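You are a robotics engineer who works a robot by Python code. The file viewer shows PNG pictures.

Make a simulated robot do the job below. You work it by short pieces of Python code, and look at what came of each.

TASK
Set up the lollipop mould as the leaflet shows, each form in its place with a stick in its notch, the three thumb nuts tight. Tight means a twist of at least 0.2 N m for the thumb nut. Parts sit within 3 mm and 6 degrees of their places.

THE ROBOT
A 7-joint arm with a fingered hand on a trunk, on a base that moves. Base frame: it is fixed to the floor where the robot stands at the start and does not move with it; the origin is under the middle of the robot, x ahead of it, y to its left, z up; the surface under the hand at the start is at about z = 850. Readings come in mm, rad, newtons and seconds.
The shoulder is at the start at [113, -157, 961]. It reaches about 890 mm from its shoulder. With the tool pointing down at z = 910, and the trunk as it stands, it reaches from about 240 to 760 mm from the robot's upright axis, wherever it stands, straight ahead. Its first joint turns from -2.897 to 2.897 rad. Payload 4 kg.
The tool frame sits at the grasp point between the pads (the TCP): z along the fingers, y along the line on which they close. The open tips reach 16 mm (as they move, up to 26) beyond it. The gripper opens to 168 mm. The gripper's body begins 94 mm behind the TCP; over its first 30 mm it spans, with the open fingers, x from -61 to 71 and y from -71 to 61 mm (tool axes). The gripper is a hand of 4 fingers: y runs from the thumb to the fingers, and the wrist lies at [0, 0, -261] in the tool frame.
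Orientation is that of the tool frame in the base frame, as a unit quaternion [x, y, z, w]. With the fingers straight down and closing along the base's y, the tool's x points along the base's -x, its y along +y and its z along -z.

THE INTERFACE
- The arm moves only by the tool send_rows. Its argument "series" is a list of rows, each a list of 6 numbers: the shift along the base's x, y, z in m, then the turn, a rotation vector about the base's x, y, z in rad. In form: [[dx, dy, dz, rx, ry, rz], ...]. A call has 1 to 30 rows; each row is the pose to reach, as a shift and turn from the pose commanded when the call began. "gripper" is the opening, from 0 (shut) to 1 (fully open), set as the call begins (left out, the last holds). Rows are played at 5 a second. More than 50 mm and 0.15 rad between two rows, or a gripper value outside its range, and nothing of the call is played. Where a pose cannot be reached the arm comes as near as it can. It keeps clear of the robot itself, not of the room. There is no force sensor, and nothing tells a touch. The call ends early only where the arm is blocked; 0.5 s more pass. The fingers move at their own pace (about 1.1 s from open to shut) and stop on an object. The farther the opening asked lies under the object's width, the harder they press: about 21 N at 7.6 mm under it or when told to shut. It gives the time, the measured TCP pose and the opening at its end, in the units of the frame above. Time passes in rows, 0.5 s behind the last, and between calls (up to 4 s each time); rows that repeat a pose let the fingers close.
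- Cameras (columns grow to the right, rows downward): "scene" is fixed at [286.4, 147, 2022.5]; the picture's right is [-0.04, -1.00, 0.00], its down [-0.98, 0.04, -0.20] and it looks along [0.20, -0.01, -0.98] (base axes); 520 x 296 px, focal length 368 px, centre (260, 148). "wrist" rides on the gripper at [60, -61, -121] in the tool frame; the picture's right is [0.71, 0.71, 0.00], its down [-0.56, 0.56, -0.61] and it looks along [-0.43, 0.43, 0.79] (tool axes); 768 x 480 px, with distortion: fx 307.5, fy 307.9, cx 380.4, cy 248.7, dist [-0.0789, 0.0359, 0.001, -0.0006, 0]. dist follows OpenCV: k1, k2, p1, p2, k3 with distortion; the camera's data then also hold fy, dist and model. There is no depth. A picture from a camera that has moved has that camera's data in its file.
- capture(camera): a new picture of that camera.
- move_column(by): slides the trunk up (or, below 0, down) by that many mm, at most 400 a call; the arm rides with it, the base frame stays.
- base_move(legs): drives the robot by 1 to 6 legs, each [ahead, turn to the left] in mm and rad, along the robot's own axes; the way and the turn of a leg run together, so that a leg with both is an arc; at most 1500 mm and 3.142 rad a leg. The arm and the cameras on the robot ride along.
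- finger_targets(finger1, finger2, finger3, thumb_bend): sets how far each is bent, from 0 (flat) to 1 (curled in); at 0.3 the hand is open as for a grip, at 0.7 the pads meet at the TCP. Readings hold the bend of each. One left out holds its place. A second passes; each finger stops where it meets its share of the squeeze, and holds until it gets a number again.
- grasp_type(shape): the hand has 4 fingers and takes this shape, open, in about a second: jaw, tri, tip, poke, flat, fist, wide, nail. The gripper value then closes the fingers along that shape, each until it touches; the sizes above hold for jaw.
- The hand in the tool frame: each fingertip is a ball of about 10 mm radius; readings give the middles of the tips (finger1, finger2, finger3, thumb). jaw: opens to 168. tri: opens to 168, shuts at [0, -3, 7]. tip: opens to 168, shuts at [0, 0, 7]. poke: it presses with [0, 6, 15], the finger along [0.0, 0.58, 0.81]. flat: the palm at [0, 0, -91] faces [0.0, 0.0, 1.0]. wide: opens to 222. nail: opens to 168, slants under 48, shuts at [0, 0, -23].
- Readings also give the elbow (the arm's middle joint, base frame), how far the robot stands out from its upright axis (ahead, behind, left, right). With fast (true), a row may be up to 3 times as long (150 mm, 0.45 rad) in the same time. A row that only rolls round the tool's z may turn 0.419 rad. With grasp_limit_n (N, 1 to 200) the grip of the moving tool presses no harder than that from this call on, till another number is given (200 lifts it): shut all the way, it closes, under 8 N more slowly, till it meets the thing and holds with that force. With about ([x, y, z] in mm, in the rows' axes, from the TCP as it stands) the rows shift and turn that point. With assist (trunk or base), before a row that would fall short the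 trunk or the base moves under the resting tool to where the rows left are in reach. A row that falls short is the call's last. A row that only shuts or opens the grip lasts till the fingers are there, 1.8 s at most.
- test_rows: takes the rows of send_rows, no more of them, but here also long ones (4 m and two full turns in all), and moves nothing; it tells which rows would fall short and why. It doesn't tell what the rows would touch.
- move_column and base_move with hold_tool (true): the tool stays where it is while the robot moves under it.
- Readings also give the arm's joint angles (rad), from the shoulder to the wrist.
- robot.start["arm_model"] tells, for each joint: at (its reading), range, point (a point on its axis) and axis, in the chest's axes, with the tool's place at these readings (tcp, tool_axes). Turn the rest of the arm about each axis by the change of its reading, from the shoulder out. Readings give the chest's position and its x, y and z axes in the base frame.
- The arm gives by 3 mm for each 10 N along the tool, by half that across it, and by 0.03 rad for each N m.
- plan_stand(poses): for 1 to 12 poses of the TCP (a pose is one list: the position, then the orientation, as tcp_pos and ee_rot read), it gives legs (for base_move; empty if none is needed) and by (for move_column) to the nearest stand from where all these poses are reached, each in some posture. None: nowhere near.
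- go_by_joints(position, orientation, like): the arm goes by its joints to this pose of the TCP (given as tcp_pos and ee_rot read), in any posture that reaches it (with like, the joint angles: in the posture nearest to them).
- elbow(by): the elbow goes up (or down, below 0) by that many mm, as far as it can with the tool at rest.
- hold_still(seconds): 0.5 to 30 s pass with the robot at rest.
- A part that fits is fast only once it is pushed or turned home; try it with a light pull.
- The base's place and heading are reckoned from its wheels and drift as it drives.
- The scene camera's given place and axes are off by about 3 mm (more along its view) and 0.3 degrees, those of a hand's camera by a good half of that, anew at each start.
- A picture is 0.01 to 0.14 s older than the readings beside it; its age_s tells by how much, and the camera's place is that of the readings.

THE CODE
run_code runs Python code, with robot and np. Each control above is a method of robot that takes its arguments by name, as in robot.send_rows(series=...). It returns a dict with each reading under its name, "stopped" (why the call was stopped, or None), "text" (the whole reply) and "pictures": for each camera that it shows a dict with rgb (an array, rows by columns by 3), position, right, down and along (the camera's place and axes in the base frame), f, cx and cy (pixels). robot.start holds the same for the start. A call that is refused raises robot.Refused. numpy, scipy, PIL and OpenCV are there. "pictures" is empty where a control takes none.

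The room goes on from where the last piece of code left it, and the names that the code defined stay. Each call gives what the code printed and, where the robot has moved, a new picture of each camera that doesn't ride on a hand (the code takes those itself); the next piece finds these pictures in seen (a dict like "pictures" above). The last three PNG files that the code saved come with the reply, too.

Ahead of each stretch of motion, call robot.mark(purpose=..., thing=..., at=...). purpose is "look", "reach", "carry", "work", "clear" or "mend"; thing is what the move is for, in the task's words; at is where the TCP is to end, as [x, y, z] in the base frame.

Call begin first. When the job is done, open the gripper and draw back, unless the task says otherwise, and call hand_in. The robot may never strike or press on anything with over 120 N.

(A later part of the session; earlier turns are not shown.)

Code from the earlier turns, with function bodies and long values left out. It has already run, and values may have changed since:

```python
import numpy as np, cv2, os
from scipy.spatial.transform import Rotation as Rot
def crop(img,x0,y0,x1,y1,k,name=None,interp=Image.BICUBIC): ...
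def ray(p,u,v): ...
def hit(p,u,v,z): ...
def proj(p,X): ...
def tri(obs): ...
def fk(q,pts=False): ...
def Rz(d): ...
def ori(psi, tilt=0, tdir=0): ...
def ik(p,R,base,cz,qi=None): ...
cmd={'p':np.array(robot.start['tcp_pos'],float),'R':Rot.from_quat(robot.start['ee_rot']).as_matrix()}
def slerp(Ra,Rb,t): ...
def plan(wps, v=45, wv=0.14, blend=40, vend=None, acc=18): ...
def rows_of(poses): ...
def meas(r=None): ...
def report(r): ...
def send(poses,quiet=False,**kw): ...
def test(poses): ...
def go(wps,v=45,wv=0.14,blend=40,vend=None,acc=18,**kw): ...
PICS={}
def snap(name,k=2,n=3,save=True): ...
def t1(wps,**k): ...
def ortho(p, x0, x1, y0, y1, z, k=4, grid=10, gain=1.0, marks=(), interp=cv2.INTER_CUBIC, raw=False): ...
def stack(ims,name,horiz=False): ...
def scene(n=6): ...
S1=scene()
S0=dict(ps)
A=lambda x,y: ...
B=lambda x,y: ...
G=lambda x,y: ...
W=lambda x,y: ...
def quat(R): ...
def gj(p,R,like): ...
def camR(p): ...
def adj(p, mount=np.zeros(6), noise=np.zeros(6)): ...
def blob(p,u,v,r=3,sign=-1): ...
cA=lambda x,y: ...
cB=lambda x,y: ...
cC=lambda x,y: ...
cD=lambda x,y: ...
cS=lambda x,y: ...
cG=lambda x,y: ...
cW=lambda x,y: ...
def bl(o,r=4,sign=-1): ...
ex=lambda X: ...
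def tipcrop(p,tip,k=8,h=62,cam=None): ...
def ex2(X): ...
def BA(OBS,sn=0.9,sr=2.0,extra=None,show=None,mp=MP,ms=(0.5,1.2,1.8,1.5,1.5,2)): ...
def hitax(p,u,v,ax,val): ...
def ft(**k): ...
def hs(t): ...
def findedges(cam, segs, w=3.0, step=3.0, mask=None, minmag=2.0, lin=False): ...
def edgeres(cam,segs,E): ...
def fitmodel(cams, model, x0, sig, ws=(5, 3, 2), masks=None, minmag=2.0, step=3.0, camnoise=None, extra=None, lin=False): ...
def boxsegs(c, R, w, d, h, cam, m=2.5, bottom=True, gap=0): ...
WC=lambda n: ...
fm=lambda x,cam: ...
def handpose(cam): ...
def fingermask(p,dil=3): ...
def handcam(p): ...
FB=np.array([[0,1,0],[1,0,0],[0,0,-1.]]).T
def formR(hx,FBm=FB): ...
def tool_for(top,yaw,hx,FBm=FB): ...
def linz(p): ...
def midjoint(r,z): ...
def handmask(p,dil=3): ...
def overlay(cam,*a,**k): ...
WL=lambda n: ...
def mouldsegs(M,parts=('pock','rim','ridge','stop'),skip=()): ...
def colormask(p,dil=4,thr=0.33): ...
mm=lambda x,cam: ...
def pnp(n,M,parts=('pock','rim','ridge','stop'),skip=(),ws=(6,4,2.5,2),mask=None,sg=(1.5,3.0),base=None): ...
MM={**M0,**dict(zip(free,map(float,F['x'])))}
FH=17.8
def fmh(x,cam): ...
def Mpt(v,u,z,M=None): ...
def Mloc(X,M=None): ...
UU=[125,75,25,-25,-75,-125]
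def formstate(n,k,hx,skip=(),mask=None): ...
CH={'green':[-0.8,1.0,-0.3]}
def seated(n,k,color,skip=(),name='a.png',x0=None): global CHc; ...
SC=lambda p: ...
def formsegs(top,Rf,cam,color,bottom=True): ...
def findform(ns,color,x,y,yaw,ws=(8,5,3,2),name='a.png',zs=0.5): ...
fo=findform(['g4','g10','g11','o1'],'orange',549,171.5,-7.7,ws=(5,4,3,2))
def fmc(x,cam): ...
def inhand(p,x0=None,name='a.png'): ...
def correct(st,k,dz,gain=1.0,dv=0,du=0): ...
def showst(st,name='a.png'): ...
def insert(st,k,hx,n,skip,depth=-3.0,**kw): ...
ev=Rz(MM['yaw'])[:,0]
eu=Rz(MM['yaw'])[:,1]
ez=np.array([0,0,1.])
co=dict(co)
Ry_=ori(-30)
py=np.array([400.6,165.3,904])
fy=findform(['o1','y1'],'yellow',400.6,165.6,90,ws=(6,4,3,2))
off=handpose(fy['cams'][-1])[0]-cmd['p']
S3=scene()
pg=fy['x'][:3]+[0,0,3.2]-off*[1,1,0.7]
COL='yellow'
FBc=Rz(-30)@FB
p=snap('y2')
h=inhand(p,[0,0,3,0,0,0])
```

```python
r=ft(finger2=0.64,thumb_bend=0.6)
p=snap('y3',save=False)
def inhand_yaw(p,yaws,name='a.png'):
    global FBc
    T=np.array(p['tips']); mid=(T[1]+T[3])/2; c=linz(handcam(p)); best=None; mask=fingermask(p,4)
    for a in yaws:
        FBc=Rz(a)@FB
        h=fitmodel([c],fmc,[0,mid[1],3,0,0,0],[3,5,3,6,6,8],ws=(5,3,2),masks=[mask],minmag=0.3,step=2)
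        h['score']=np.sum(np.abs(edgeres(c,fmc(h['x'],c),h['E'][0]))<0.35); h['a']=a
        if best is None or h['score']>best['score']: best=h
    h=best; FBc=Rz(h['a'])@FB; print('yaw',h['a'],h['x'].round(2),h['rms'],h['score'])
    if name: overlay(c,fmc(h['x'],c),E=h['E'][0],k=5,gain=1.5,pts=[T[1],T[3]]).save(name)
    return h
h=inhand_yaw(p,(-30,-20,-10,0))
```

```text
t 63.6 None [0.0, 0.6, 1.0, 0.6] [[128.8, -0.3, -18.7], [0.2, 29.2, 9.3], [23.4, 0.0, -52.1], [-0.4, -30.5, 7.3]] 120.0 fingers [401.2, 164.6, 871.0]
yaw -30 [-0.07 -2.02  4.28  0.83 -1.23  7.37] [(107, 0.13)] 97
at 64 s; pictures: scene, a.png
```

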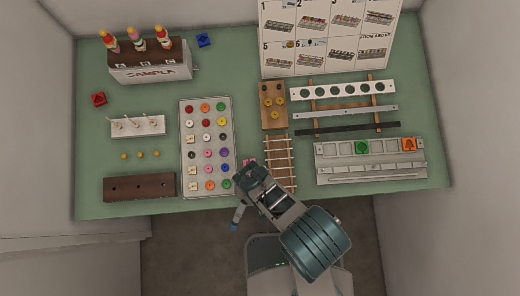

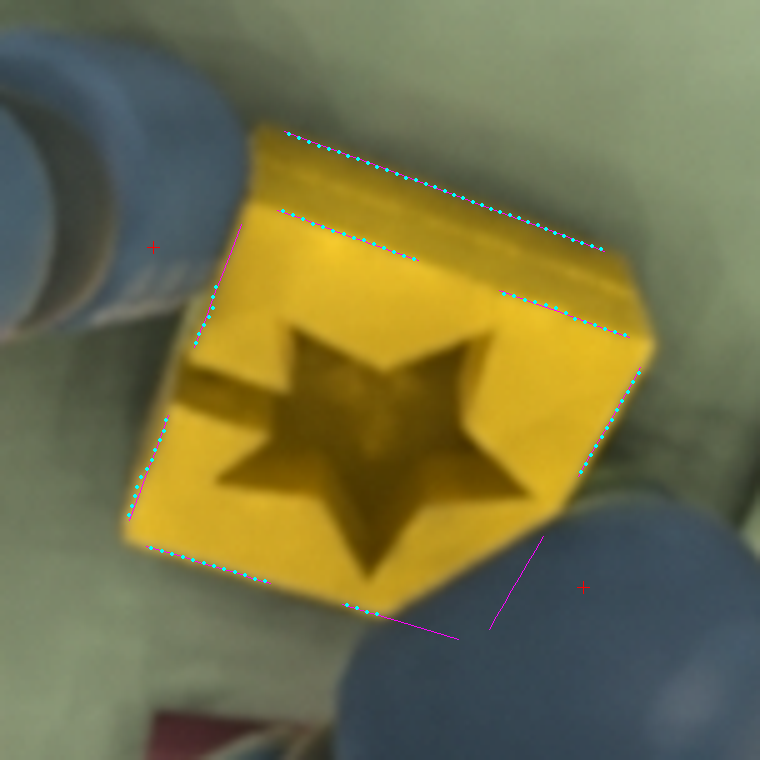

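```python
robot.mark(purpose='carry',thing='yellow form',at=[514,-135,905])
r=go([(cmd['p']+[0,0,32],cmd['R'])],v=14,acc=4,vend=10); print(r['fingertips'])
p=snap('y4',save=False); h=inhand_yaw(p,(-22,-14,-6,0))
```

```text
t 65.0 stop None tcp [399.3 163.3 900.7] err [-1.  -0.3 -0.3] [-4.9 -2.8 -4.7] gap 119.9 q [-0.04 -0.71 -0.04  2.49  0.    0.69 -0.31] chest [-0.2, 0.4, 1096.3]
[[128.8, -0.3, -18.7], [-0.2, 28.7, 9.9], [23.4, 0.0, -52.1], [-0.4, -30.5, 7.3]]
Traceback (most recent call last):
  File "code57", line 8, in inhand_yaw
    h=fitmodel([c],fmc,[0,mid[1],3,0,0,0],[3,5,3,6,6,8],ws=(5,3,2),masks=[mask],minmag=0.3,step=2)
  File "code25", line 60, in fitmodel
    s=least_squares(res,x,x_scale=np.minimum(sig,1)); x=s.x
  File "code25", line 57, in res
    r=[edgeres(c,model(x[:n],c0),E)/0.5 for c,c0,E in zip(cc(x),cams,Es)]
       ~~~~~~~^^^^^^^^^^^^^^^^^^^^^
  File "code25", line 35, in edgeres
    uv=proj(cam,A_[i]+E[:,1:2]*(B_[i]-A_[i])); return ((uv-E[:,2:4])*E[:,4:6]).sum(1)
                ~~^^^
IndexError: index 9 is out of bounds for axis 0 with size 9
at 65 s; pictures: scene
```

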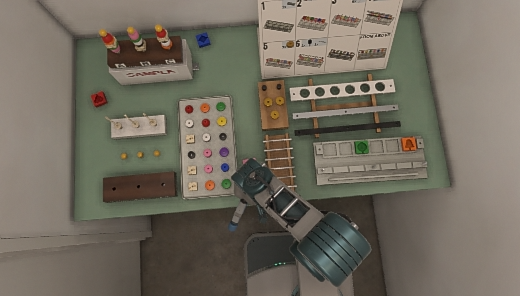

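```python
def boxsegs(c,R,w,d,h,cam,m=2.5,bottom=True,gap=0):
    S=[]; c=np.array(c,float)
    for a,b,ha,hb in ((R[:,0],R[:,1],d/2,w/2),(-R[:,0],R[:,1],d/2,w/2),(R[:,1],R[:,0],w/2,d/2),(-R[:,1],R[:,0],w/2,d/2)):
        e=c+a*ha
        S+= [(e-b*(hb-m),e-b*4),(e+b*4,e+b*(hb-m))]
    return S
def formsegs(top,Rf,cam,color,bottom=True,W=39.9):
    # fixed length list; unseen edges carry zero weights
    out=[]; m=2.5; hw=W/2; Z=[0,0,0]
    for a,b in ((Rf[:,0],Rf[:,1]),(-Rf[:,0],Rf[:,1]),(Rf[:,1],Rf[:,0]),(-Rf[:,1],Rf[:,0])):
        e=top+a*hw; v=cam['position']-e; cs=v@a/np.linalg.norm(v)
        for s in ((e-b*(hw-m),e-b*4),(e+b*4,e+b*(hw-m))):
            out.append((*s,CH[color],-a) if cs<0.0 else (s if cs>0.1 else (*s,Z,-a)))
        if bottom: out.append((e-b*(hw-m)-FH*Rf[:,2],e+b*(hw-m)-FH*Rf[:,2],CH[color] if cs>0.0 else Z,-a))
    return out
def showst(st,name='a.png'):
    c=st['q']['cams'][0]; S=[s for s in formsegs(st['bot']+FH*st['Rf'][:,2],st['Rf'],c,COL) if len(s)<3 or any(s[2])]
    overlay(c,mouldsegs(MM,('pock',))+S,box=(300,130,470,290),k=6,gain=1.5).save(name)
h=inhand_yaw(PICS['y4'],(-22,-14,-6,0))
```

```text
yaw -22 [ 0.17 -1.64  4.64  2.78 -1.17  0.67] [(114, 0.15)] 100
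at 65 s; pictures: a.png
```

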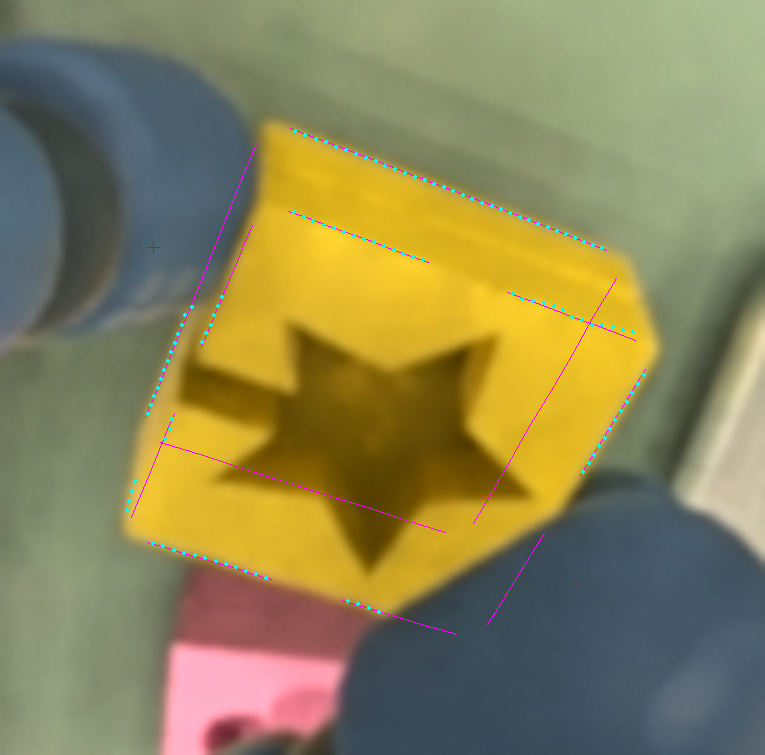

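```python
WID=dict(green=39.9,orange=39.6,yellow=39.6,pink=39.6,red=39.8,blue=39.9)
def fmc(x,cam): return formsegs(x[:3],formR(x,FBc),cam,COL,W=WID[COL])
h=inhand(PICS['y4'],h['x'],name=None)
TIN=Rot.from_rotvec(np.radians([-2.7,-2.7,0])).as_matrix()   # lowers the (-v,+u) corner
print((TIN@[-20,20,0]).round(2))
def RfT(): return Rz(MM['yaw'])@TIN
def tool_for2(k,dz,hx,dv=0,du=0):
    Rf=RfT(); Rt=Rf@formR(hx,FBc).T; top=Mpt(MM['vp']+dv,UU[k]+du,MM['zrim']+dz)+FH*Rf[:,2]; return top-Rt@hx[:3],Rt
def correct(st,k,dz,dv=0,du=0):
    dR=RfT()@st['Rf'].T
    tgt=Mpt(MM['vp']+dv,UU[k]+du,MM['zrim']+dz); tpn=tgt-dR@(st['bot']-st['tp'])
    return cmd['p']+(tpn-st['tp']),dR@cmd['R']
pt,Rt=tool_for2(1,22,h['x'],2,-2); print(pt)
r=go([(cmd['p']+[12,-25,38],slerp(cmd['R'],Rt,0.12)),(pt+[-5,20,32],Rt),(pt,Rt)],blend=30,vend=8); print(r['fingertips'])
p=snap('y5'); h=inhand(p,h['x']); st=formstate('y5',1,h['x'],skip=(2,5))
```

```text
in hand [ 0.56 -2.02  3.82  2.72 -1.26  0.69] [0.09 0.1  0.21 0.27 0.21 0.17] [(114, 0.16)] 100
[-19.96  19.96  -1.88]
[ 516.49378712 -136.89694793  910.48783867]
t 68.4 stop None tcp [ 516.4 -136.5  909.3] err [-0.1  0.4 -1.2] [ 0.2 -0.3 -1.5] gap 119.8 q [ 0.5  -0.35  0.11  2.27  0.04  0.65  0.18] chest [0.5, 0.3, 1096.3]
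[[128.8, -0.3, -18.7], [-0.2, 28.7, 9.9], [23.4, 0.0, -52.1], [-0.1, -29.8, 6.7]]
in hand [ 0.5  -1.95  3.57  2.83 -0.38  1.17] [0.08 0.1  0.2  0.28 0.2  0.17] [(115, 0.09)] 104
y5 pnp [(222, 0.13)] [[-1.3 -1.7  0.9  2.  -0.  -0.4]] hand-cmd [-0.27 -0.45 -0.05] [-0.3 -1.5  2.2] | bottom rel. pocket [ 1.85 -2.26 22.2 ] deg [-1.83 -3.02 -0.31]
at 68 s; pictures: scene, y5.png, a.png
```

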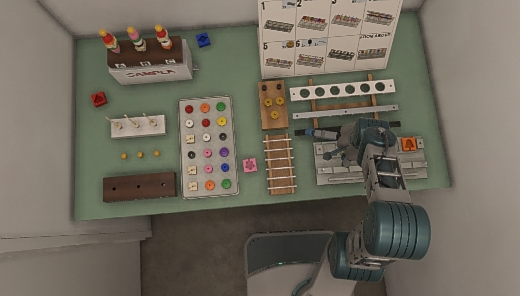

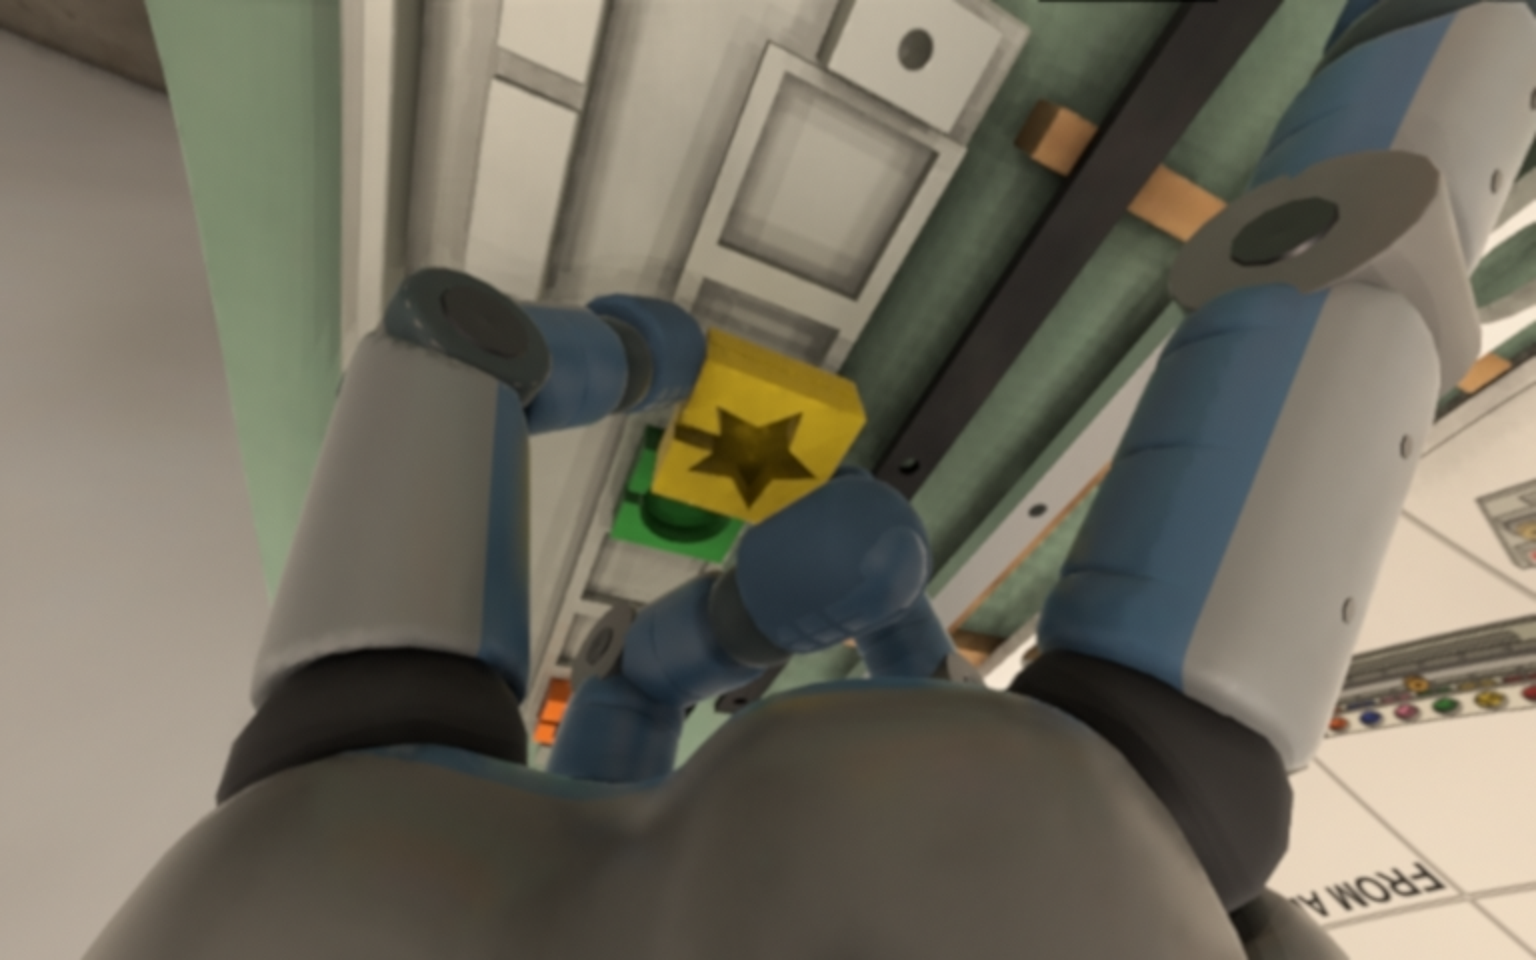

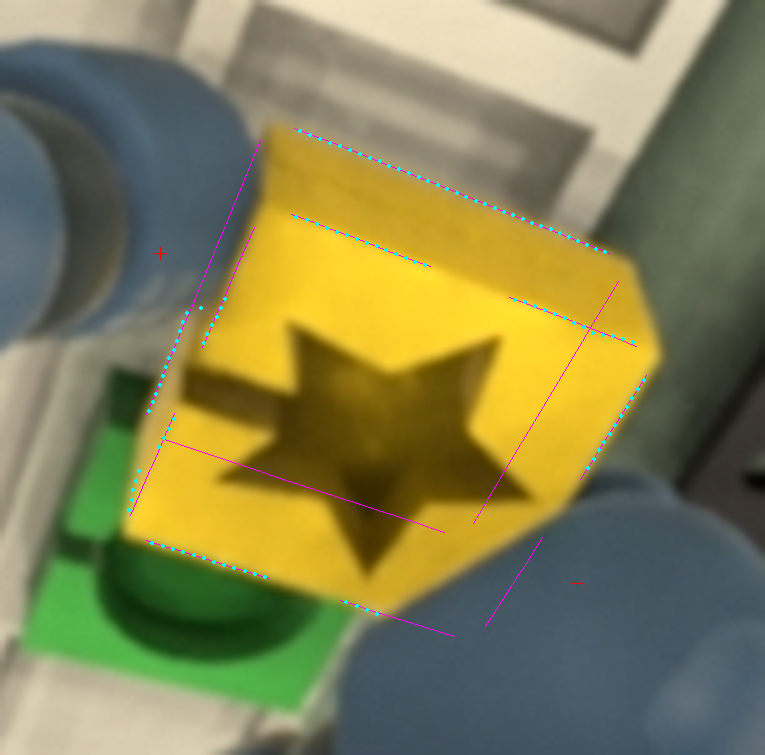

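```python
hx=h['x'].copy()
pt,Rt=correct(st,1,3.3,1.0,-1.0)
r=go([(pt,Rt)],v=10,acc=5,vend=2)
p=snap('y6',save=False); h=inhand(p,hx,name=None); st=formstate('y6',1,hx,skip=(2,5)); showst(st)
```

```text
t 69.5 stop None tcp [ 516.5 -134.6  892. ] err [0.8 0.7 0.4] [-4.4 -1.9  4.3] gap 119.8 q [ 0.49 -0.36  0.16  2.29  0.06  0.58  0.18] chest [0.6, 0.5, 1096.3]
in hand [ 0.17 -1.64  4.2   2.41 -0.56  1.35] [0.1  0.11 0.23 0.29 0.22 0.18] [(117, 0.19)] 82
y6 pnp [(227, 0.14)] [[-1.  -0.4  0.6  1.6 -0.7  0.9]] hand-cmd [ 0.54 -0.4   0.13] [-3.1 -5.2  7.6] | bottom rel. pocket [ 1.88 -1.02  3.48] deg [-2.85 -2.92  0.31]
at 70 s; pictures: scene, a.png
```

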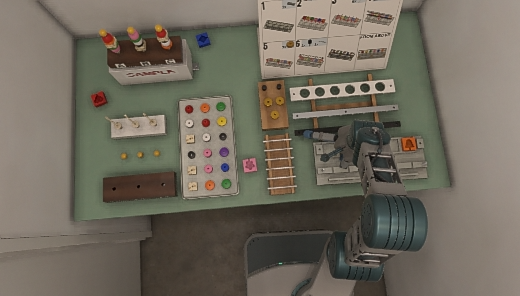

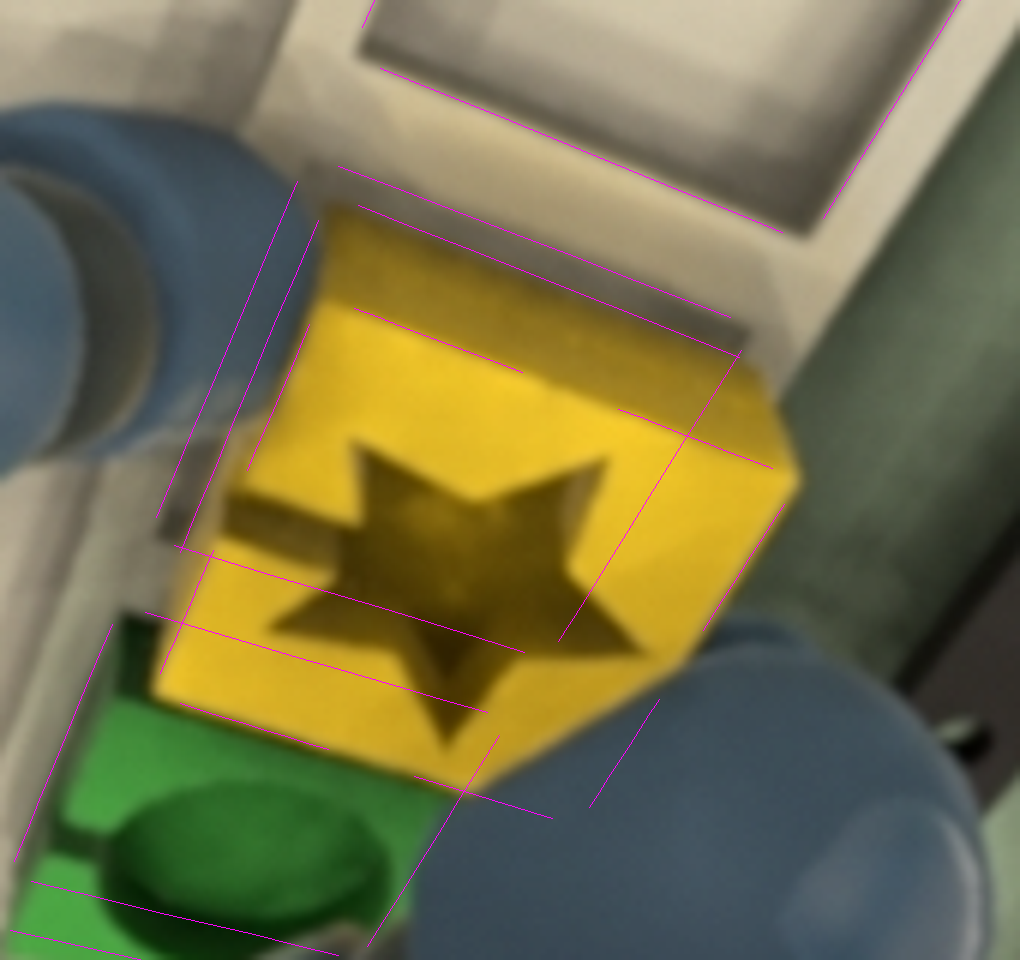

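```python
def tiltin(st,k):
    seq=[correct(st,k,dz,dv,du) for dv,du,dz in [(0.9,-0.9,1.9),(0.7,-0.7,0.6),(0,0,0.3),(-0.75,0.75,0.1),(-0.75,0.75,-0.9),(-0.6,0.6,-2.0)]]
    r=send(seq); print(r['fingertips']); return r
tiltin(st,1)
p=snap('y7',save=False); f,im1=seated('y7',1,'yellow',skip=(1,2,5),x0=[-1.5,1.5,15.5,-2.7,-2.7,0],name=None)
robot.mark(purpose='clear',thing='yellow form',at=cmd['p'].round().tolist())
r=ft(finger2=0.57,thumb_bend=0.57)
p=snap('y8',save=False); f,im2=seated('y8',1,'yellow',skip=(1,2,5),x0=[0,0,12.5,0,0,0],name=None)
stack([im1,im2],'a.png',True)
```

```text
t 71.0 stop None tcp [ 512.2 -133.4  886.6] err [-1.1  0.4  0.5] [4.8 2.  0.1] gap 119.8 q [ 0.49 -0.35  0.17  2.3   0.05  0.58  0.19] chest [0.4, 0.3, 1096.3]
[[128.8, -0.3, -18.7], [-0.1, 26.7, 10.2], [23.4, 0.0, -52.1], [0.2, -31.0, 6.0]]
y7 yellow top rel. pocket [-3.76  1.73 17.66 -0.22  0.15 -2.8 ] [0.12 0.23 0.32 0.3  0.65 0.38] [(73, 0.06)]
t 72.2 None [0.0, 0.56, 1.0, 0.55] [[128.8, -0.3, -18.7], [-0.7, 38.9, 6.7], [23.4, 0.0, -52.1], [0.3, -38.9, 5.7]] 121.7 fingers [512.3, -133.5, 886.1]
y8 yellow top rel. pocket [-2.170e+00 -2.200e-01  1.503e+01  1.000e-02  1.051e+01 -8.600e-01] [0.14 0.27 0.37 0.28 0.34 0.22] [(85, 0.07)]
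at 72 s; pictures: scene, a.png
```

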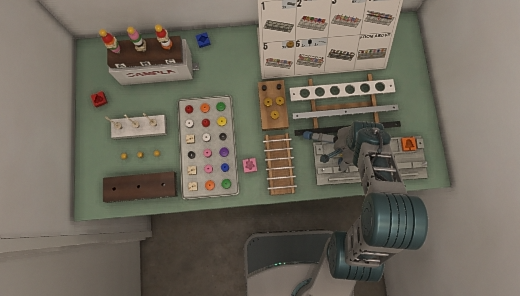

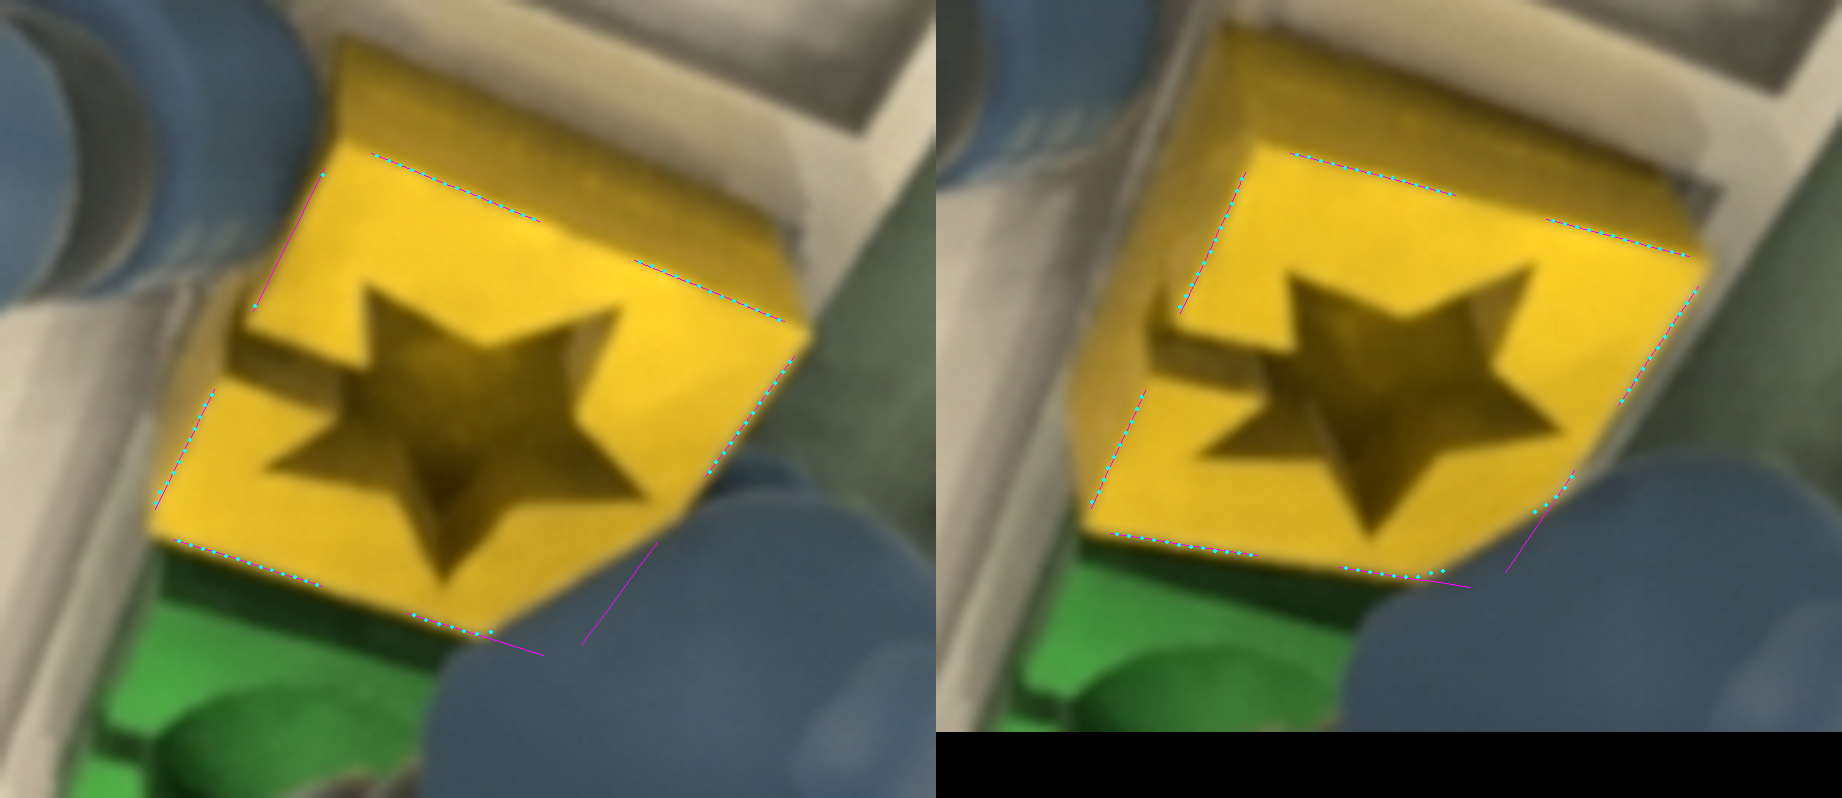

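```python
tp,tR=handpose(f['cams'][0]); th=Mloc(tp+tR@np.array(PICS['y8']['tips'][3]))-[MM['vp'],UU[1],MM['zrim']]; print(th, tp-cmd['p'])
q=pnp('y7',MM,skip=(1,2,5)); print(handpose(q['cams'][0])[0]-PICS['y7']['cmd'][0])
dv=-27.6-th[0]; p0=cmd['p'].copy(); robot.mark(purpose='mend',thing='yellow form',at=(p0+dv*ev-9*eu).round().tolist())
r=send([(p0+a*ev+b*eu+c_*ez,cmd['R']) for a,b,c_ in [(1.5,-3,0),(4,-7.5,-0.3),(6.5,-9,-0.5),(dv-2.2,-9,-0.5),(dv-0.8,-9,-0.5),(dv,-9,-0.5)]]); print(r['fingertips'])
p=snap('y9',save=False); f,_=seated('y9',1,'yellow',skip=(1,2,5),x0=[1,0,13.5,0,5,0])
tp,tR=handpose(f['cams'][0]); print(Mloc(tp+tR@np.array(p['tips'][3]))-[MM['vp'],UU[1],MM['zrim']],tp-cmd['p'])
```

```text
[-36.74564151  13.77491701   9.92518068] [-0.53823577 -0.97150137  0.16468997]
[-0.60268401 -0.96322179  0.64103201]
t 73.8 stop None tcp [ 521.9 -143.3  886.1] err [-0.7 -0.6  0.5] [6.4 3.2 0.1] gap 121.9 q [ 0.5  -0.34  0.21  2.25  0.04  0.59  0.17] chest [0.2, 0.3, 1096.3]
[[128.8, -0.3, -18.7], [-0.7, 38.9, 6.7], [23.4, 0.0, -52.1], [-0.3, -37.1, 7.0]]
y9 yellow top rel. pocket [ 0.32 -0.61 11.77 -0.06  0.53 -0.23] [0.09 0.18 0.3  0.27 0.37 0.17] [(94, 0.06)]
[-26.89323346   3.17895962   8.98313173] [-1.39995492 -1.28567121  0.85408603]
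at 74 s; pictures: scene, a.png
```

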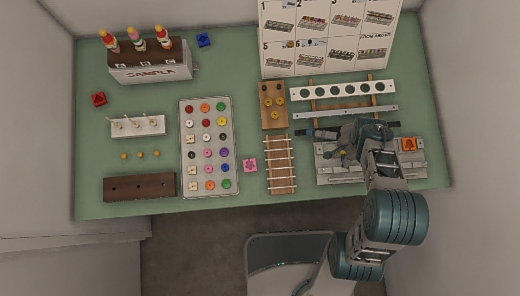

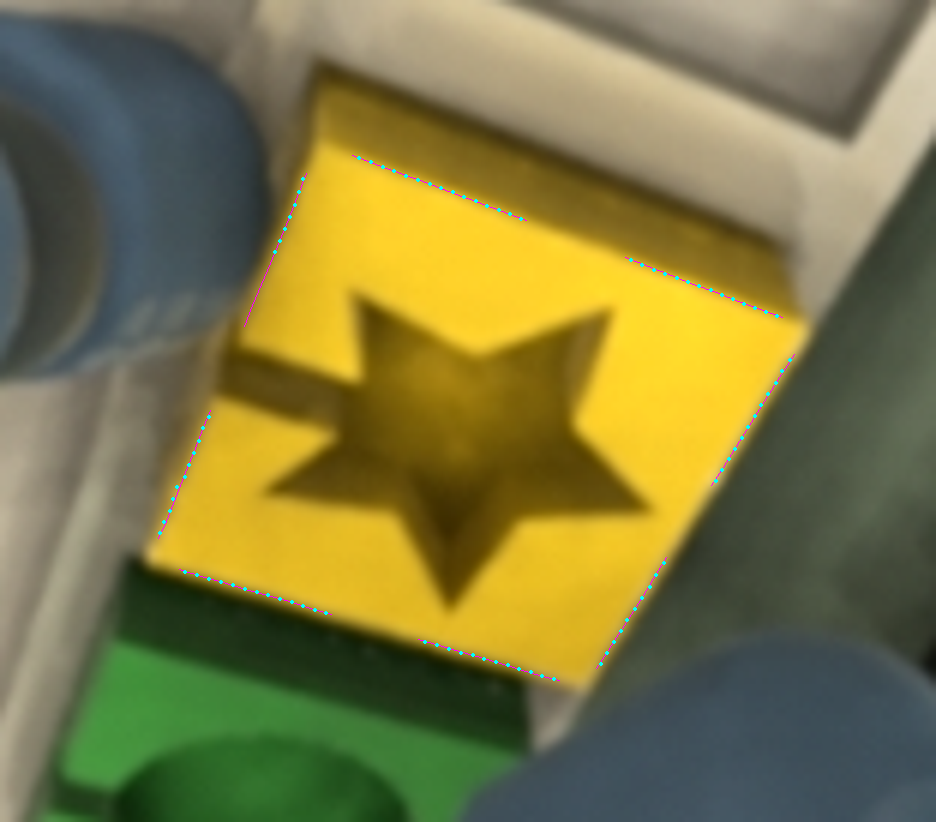

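```python
Rp=ori(-90+6.45,3,96.45); C=np.array([475.3,173.3,862.8]); pg=C-6.8*Rp[:,2]-[0.2,0.7,0.2]; print(pg)
robot.mark(purpose='reach',thing='pink form',at=pg.round().tolist())
r=go([(cmd['p']-6*ev+[0,0,48],cmd['R']),(pg+[0,0,62],Rp),(pg,Rp)],blend=28,vend=4)
COL='pink'; FBc=Rz(180)@FB
p=snap('p1',save=False); h=inhand(p,[0,0,3,0,-3,0])
```

```text
[475.13997868 172.24636815 869.39068084]
t 77.3 stop None tcp [475.7 172.3 869.1] err [ 0.6  0.1 -0.3] [0.  1.2 2.1] gap 121.9 q [ 0.   -0.55  0.25  2.26 -0.06  0.6   0.47] chest [0.5, 0.4, 1096.3]
in hand [-0.97 -0.44  3.62 -0.74 -6.16  0.44] [0.12 0.1  0.29 0.23 0.28 0.15] [(134, 0.19)] 92
at 77 s; pictures: scene, a.png
```

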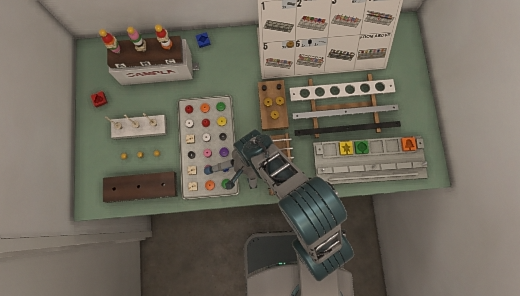

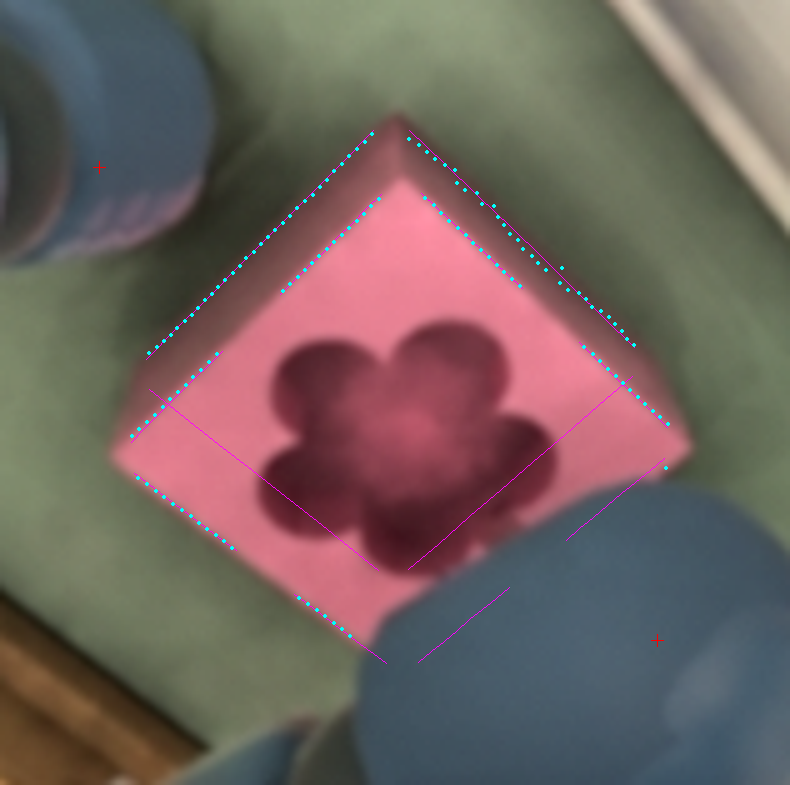

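```python
r=ft(finger2=0.64,thumb_bend=0.617)
robot.mark(purpose='carry',thing='pink form',at=[515,-235,905])
r=go([(cmd['p']+[0,0,30],cmd['R'])],v=16,acc=5,vend=10); print(r['fingertips'])
p=snap('p2',save=False); h=inhand(p,[0,-1,3.3,0.5,-3,0],name=None); h=inhand(p,h['x'],name=None)
assert h['rms'][0][0]>70 and h['x'][2]<6.5 and h['score']>60
TIN=np.eye(3)
pt,Rt=tool_for2(3,20,h['x']); print(pt)
pa=cmd['p'].copy(); Ra=cmd['R'].copy()
def turnway(pa,Ra,pt,Rt,deg,pts):
    # pts: [(fraction of turn, position)]
    Re=Rz(-deg)@Rt
    return [(np.array(q_,float),Rz(deg*t)@slerp(Ra,Re,t)) for t,q_ in pts]
W_=turnway(pa,Ra,pt,Rt,-185.6,[(0.12,pa+[2,-25,35]),(0.4,pa*0.68+pt*0.32+[0,0,42]),(0.68,pa*0.33+pt*0.67+[0,0,42]),(0.93,pt+[0,12,28]),(1,pt)])
r=go(W_,blend=30,vend=8,wv=0.146,v=46); print(r['fingertips'])
p=snap('p3'); h=inhand(p,h['x']); st=formstate('p3',3,h['x'],skip=(1,2,5))
```

```text
t 78.6 None [0.0, 0.63, 1.0, 0.61] [[128.8, -0.3, -18.7], [0.4, 23.3, 7.7], [23.4, 0.0, -52.1], [-0.3, -30.8, 7.5]] 120.2 fingers [475.7, 172.3, 869.6]
t 79.9 stop None tcp [475.  171.7 898.1] err [-0.1 -0.5 -1.3] [ 0.2 -1.6  2.1] gap 119.2 q [ 0.   -0.55  0.17  2.24 -0.06  0.71  0.48] chest [0.3, 0.3, 1096.3]
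[[128.8, -0.3, -18.7], [0.3, 26.1, 8.5], [23.4, 0.0, -52.1], [-1.0, -28.0, 6.7]]
in hand [-0.56 -3.06  2.29  0.   -1.8   0.43] [0.09 0.08 0.22 0.37 0.21 0.19] [(103, 0.08)] 95
in hand [-0.55 -3.07  2.3   0.11 -1.8   0.48] [0.09 0.08 0.21 0.39 0.21 0.2 ] [(102, 0.08)] 95
[ 512.40457663 -235.22915231  906.82734945]
t 85.4 stop None tcp [ 512.5 -237.   906.6] err [ 0.1 -1.8 -0.2] [-1.  -3.1  2.7] gap 119.2 q [0.27 0.28 0.3  2.02 0.04 0.8  2.54] chest [0.5, -0.0, 1096.5]
[[128.8, -0.3, -18.7], [0.3, 26.1, 8.5], [23.4, 0.0, -52.1], [-1.0, -28.0, 6.7]]
in hand [-0.37 -3.24  1.8   0.28 -0.64  0.4 ] [0.1  0.09 0.25 0.41 0.21 0.22] [(106, 0.15)] 87
p3 pnp [(213, 0.14)] [[-3.3 -0.  -0.7  0.1 -0.2 -0.9]] hand-cmd [-3.33  2.32 -0.67] [-1.6  0.2  4. ] | bottom rel. pocket [-3.08  1.83 19.84] deg [-1.25 -0.15  0.31]
at 85 s; pictures: scene, p3.png, a.png
```

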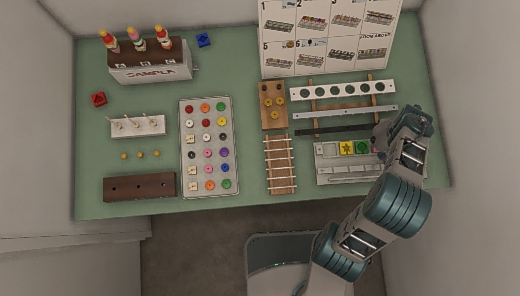

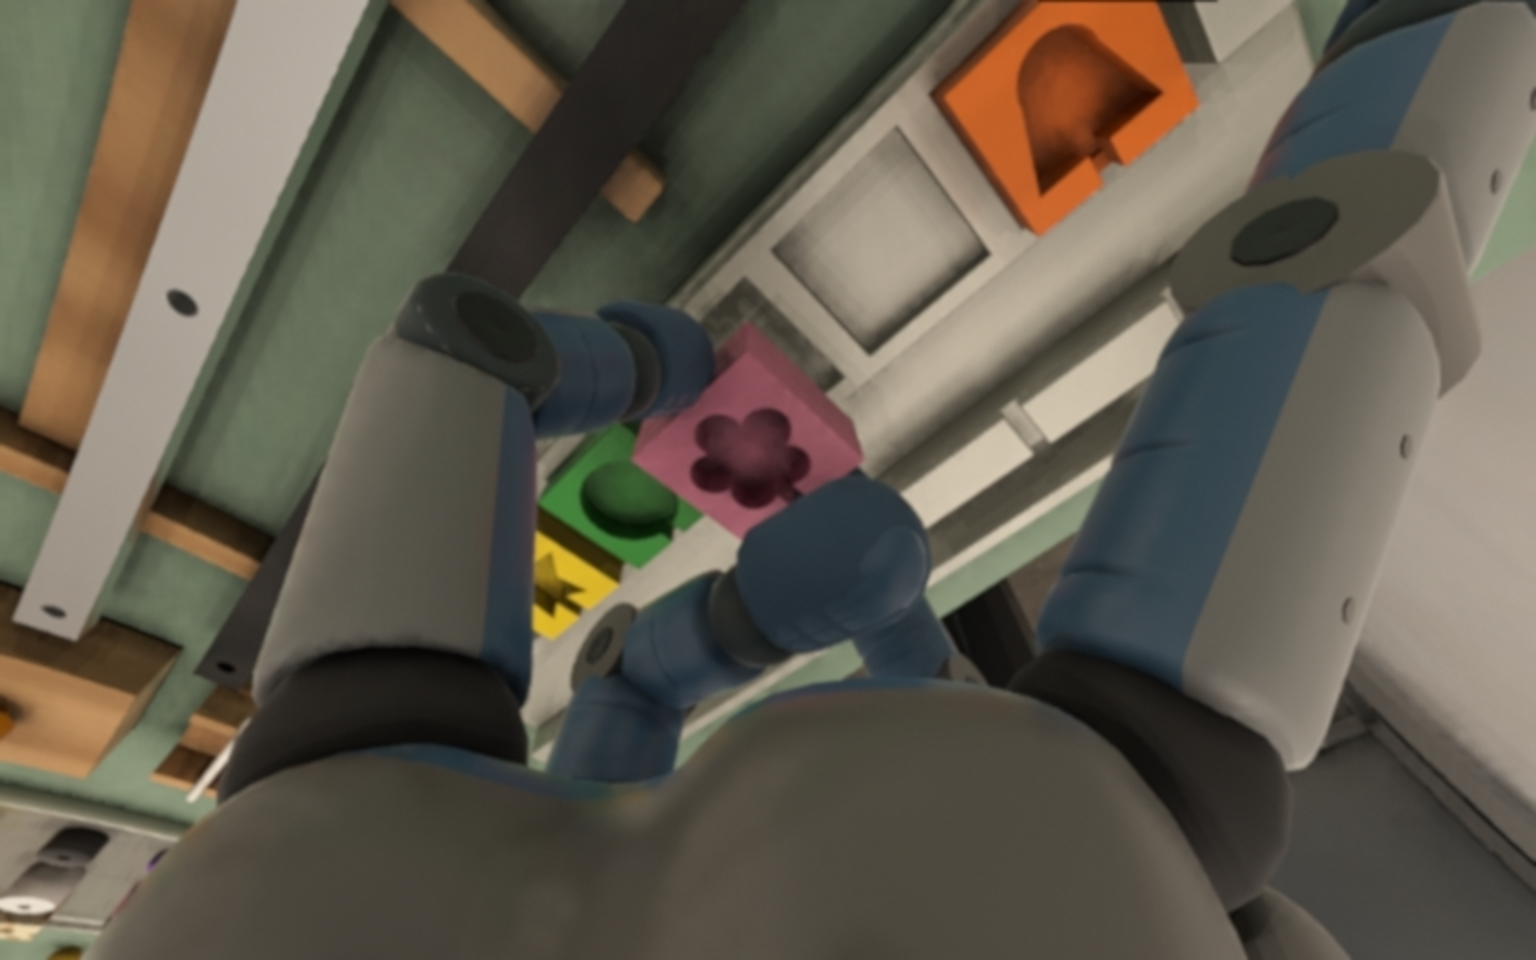

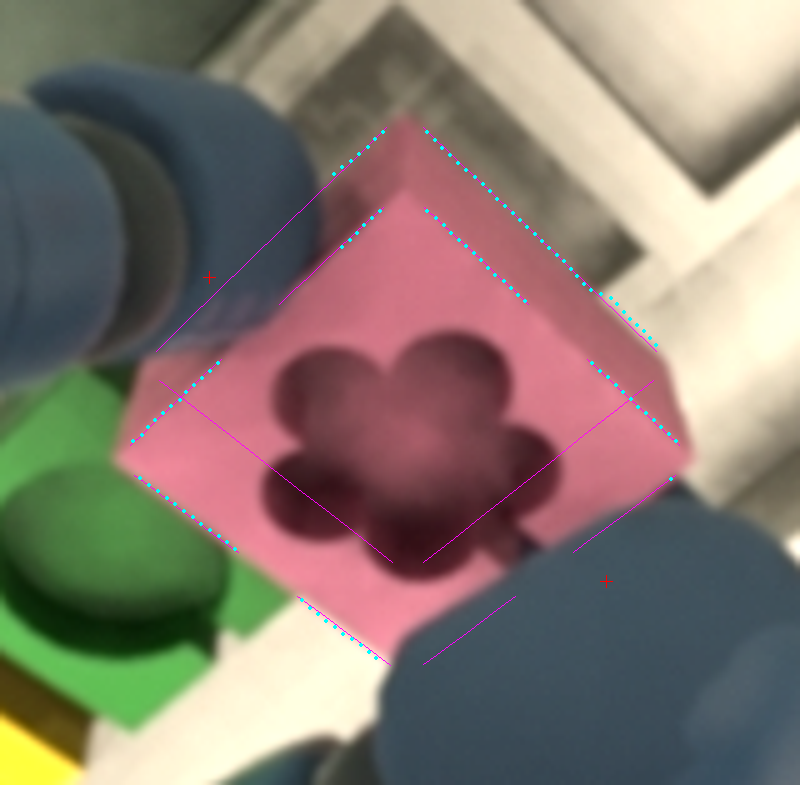

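```python
WID['pink']=39.75
ha=inhand(PICS['p2'],h['x'],name=None); hb=inhand(PICS['p3'],h['x'],name=None); hx=(ha['x']+hb['x'])/2
st=formstate('p3',3,hx,skip=(1,2,5))
pt,Rt=correct(st,3,2.0)
r=go([(pt+[0,0,6],Rt),(pt,Rt)],v=10,acc=5,vend=2,blend=4)
p=snap('p4',save=False); h=inhand(p,hx,name=None); st=formstate('p4',3,hx,skip=(1,2,5)); showst(st)
```

```text
in hand [-0.76 -2.88  2.71  0.15 -1.76  0.48] [0.09 0.08 0.22 0.39 0.21 0.2 ] [(102, 0.07)] 95
in hand [-0.58 -3.05  2.21  0.32 -0.59  0.4 ] [0.1  0.09 0.25 0.41 0.21 0.21] [(106, 0.14)] 87
p3 pnp [(213, 0.14)] [[-3.3 -0.  -0.7  0.1 -0.2 -0.9]] hand-cmd [-3.33  2.32 -0.67] [-1.6  0.2  4. ] | bottom rel. pocket [-3.37  2.27 19.16] deg [-0.72 -0.11  0.27]
t 86.4 stop None tcp [ 516.3 -238.6  890.5] err [ 0.4 -0.9  0.8] [-5.  -5.3  1.7] gap 119.2 q [0.27 0.28 0.35 2.01 0.03 0.76 2.55] chest [0.5, 0.2, 1096.5]
in hand [-1.44 -2.3   4.11 -0.64 -2.18  0.42] [0.1  0.1  0.25 0.4  0.23 0.21] [(108, 0.24)] 72
p4 pnp [(174, 0.15)] [[-3.3  0.9  0.2 -0.8 -1.2 -0.4]] hand-cmd [-3.03  2.7  -0.75] [-7.3 -1.4  1.2] | bottom rel. pocket [0.34 0.24 1.92] deg [-0.33 -0.09 -0.16]
at 86 s; pictures: scene, a.png
```

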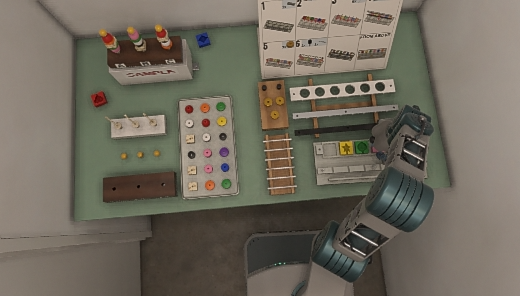

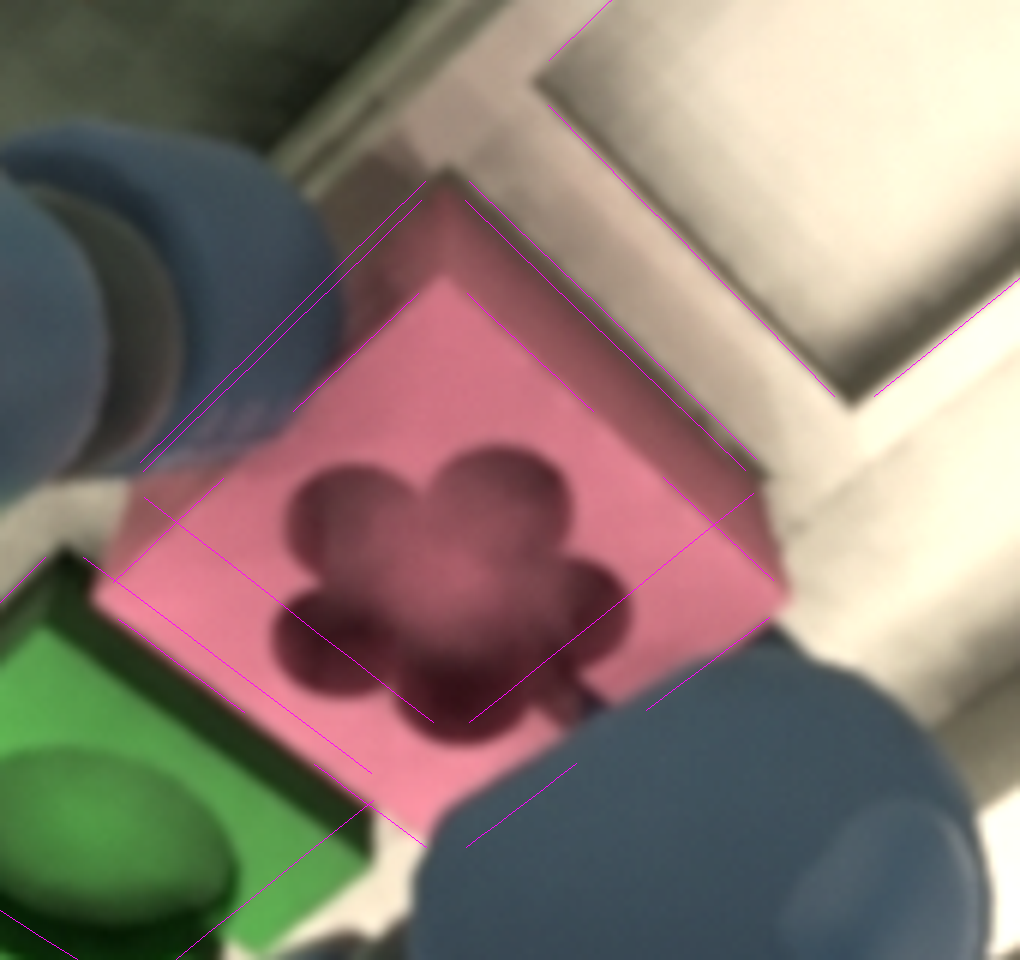

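```python
def seated(n,k,color,skip=(),name='a.png',x0=None,base=None):
    q=pnp(n,MM,skip=skip,base=base); c=q['cams'][0]
    def md(x,cam):
        Rf=Rz(MM['yaw'])@Rot.from_rotvec(np.radians(x[3:6])).as_matrix(); top=Mpt(MM['vp']+x[0],UU[k]+x[1],MM['zrim']+x[2])
        return formsegs(top,Rf,cam,color,bottom=False,W=WID[color])
    f=fitmodel([c],md,x0 or [0,0,14,0,0,0],[1.5,1.5,3,4,4,2],ws=(4,3,2),masks=[handmask(PICS[n],0)],minmag=0.3,step=2)
    print(n,color,'top rel. pocket',f['x'].round(2).tolist(),f['rms'],'hand-cmd',(handpose(c)[0]-PICS[n]['cmd'][0]).round(2))
    im=overlay(c,md(f['x'],c),E=f['E'][0],k=6,gain=1.5)
    if name: im.save(name)
    return f,im
seated('p4',3,'pink',skip=(1,2,5),x0=[0,0,19.7,0,0,0],name=None)
p1,Rt=correct(st,3,1.0,-0.15,0.1); p2,_=correct(st,3,-3.0,-0.15,0.1)
Rt=cmd['R']
r=send([(p1,Rt),(p1+[0,0,-1.0],Rt),(p1+[0,0,-2.3],Rt),(p2,Rt)]); print(r['fingertips'])
p=snap('p5',save=False); seated('p5',3,'pink',skip=(1,2,3,5),x0=[0,0,15,0,0,0]);
```

```text
p4 pink top rel. pocket [0.45, 0.22, 19.99, -1.27, -0.48, -0.24] [(71, 0.06)] hand-cmd [-3.03  2.7  -0.75]
t 87.7 stop None tcp [ 516.1 -238.4  885.3] err [ 0.7 -0.4  0.6] [-5.  -5.3  1.7] gap 119.6 q [0.27 0.28 0.36 2.02 0.03 0.75 2.55] chest [0.4, 0.3, 1096.5]
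[[128.8, -0.3, -18.7], [0.3, 26.1, 8.5], [23.4, 0.0, -52.1], [0.0, -29.4, 7.8]]
p5 pink top rel. pocket [0.56, 0.07, 15.34, -1.45, 0.28, -0.1] [(75, 0.06)] hand-cmd [-3.12  2.86 -0.35]
at 88 s; pictures: scene, a.png
```

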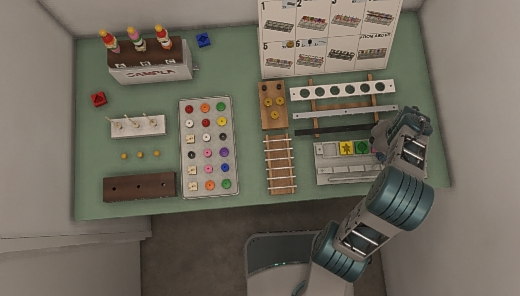

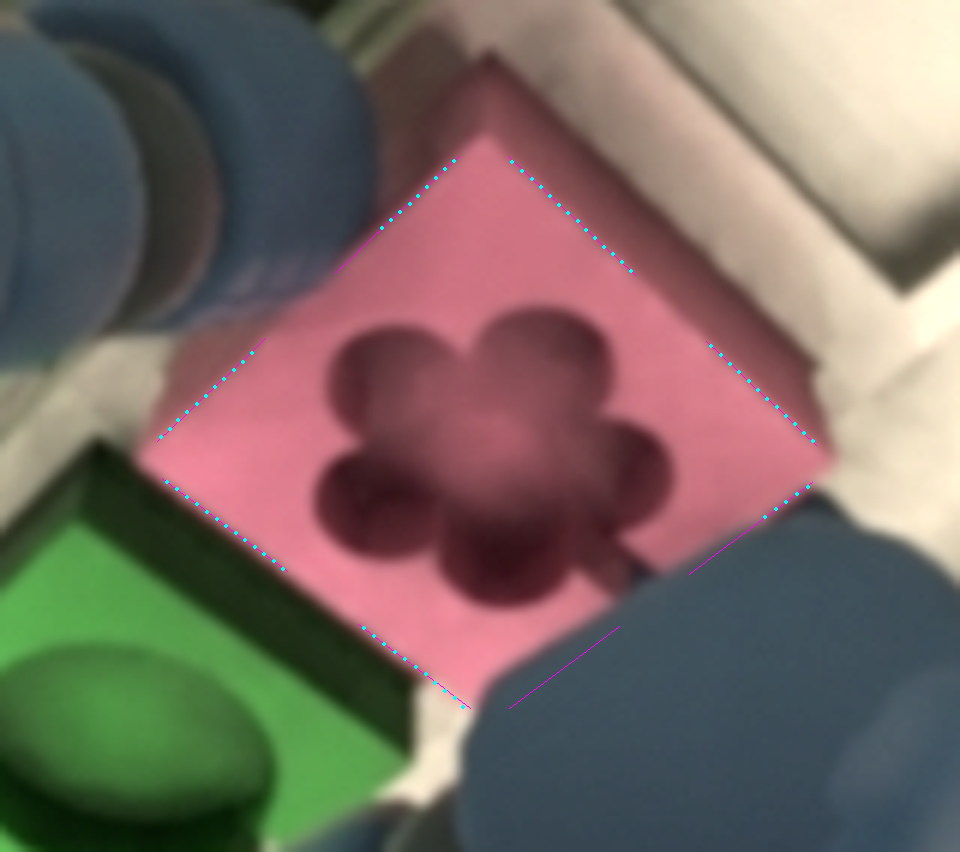

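```python
robot.mark(purpose='clear',thing='pink form',at=cmd['p'].round().tolist())
r=ft(finger2=0.58,thumb_bend=0.58)
p=snap('p6',save=False); f,im=seated('p6',3,'pink',skip=(1,2,3,5),x0=[0,0,12.5,0,0,0])
seated('p3',5,'orange',skip=(1,2,5),x0=[0,0,12.3,0,0,0],name=None)
stack([ortho(SC(S0),840,1000,230,400,867,4,gain=1.5),ortho(SC(S0),640,800,590,790,867,4,gain=1.5)],'b.png',True)
stack([ortho(WC('o5'),340,620,-500,-300,850,3,gain=1.4),ortho(SC(S1),340,620,-500,-300,850,3,gain=1.4)],'c.png',True)
```

```text
t 88.6 None [0.0, 0.57, 1.0, 0.56] [[128.8, -0.3, -18.7], [0.0, 37.6, 7.5], [23.4, 0.0, -52.1], [0.3, -37.9, 6.1]] 121.3 fingers [516.2, -238.3, 885.2]
p6 pink top rel. pocket [0.63, 0.0, 12.22, 0.31, -0.13, -0.24] [(92, 0.06)] hand-cmd [-3.06  2.87 -0.42]
p3 orange top rel. pocket [0.36, 0.51, 12.05, -0.15, -0.07, 0.11] [(96, 0.04)] hand-cmd [-3.33  2.32 -0.67]
at 89 s; pictures: scene, a.png, b.png, c.png
```

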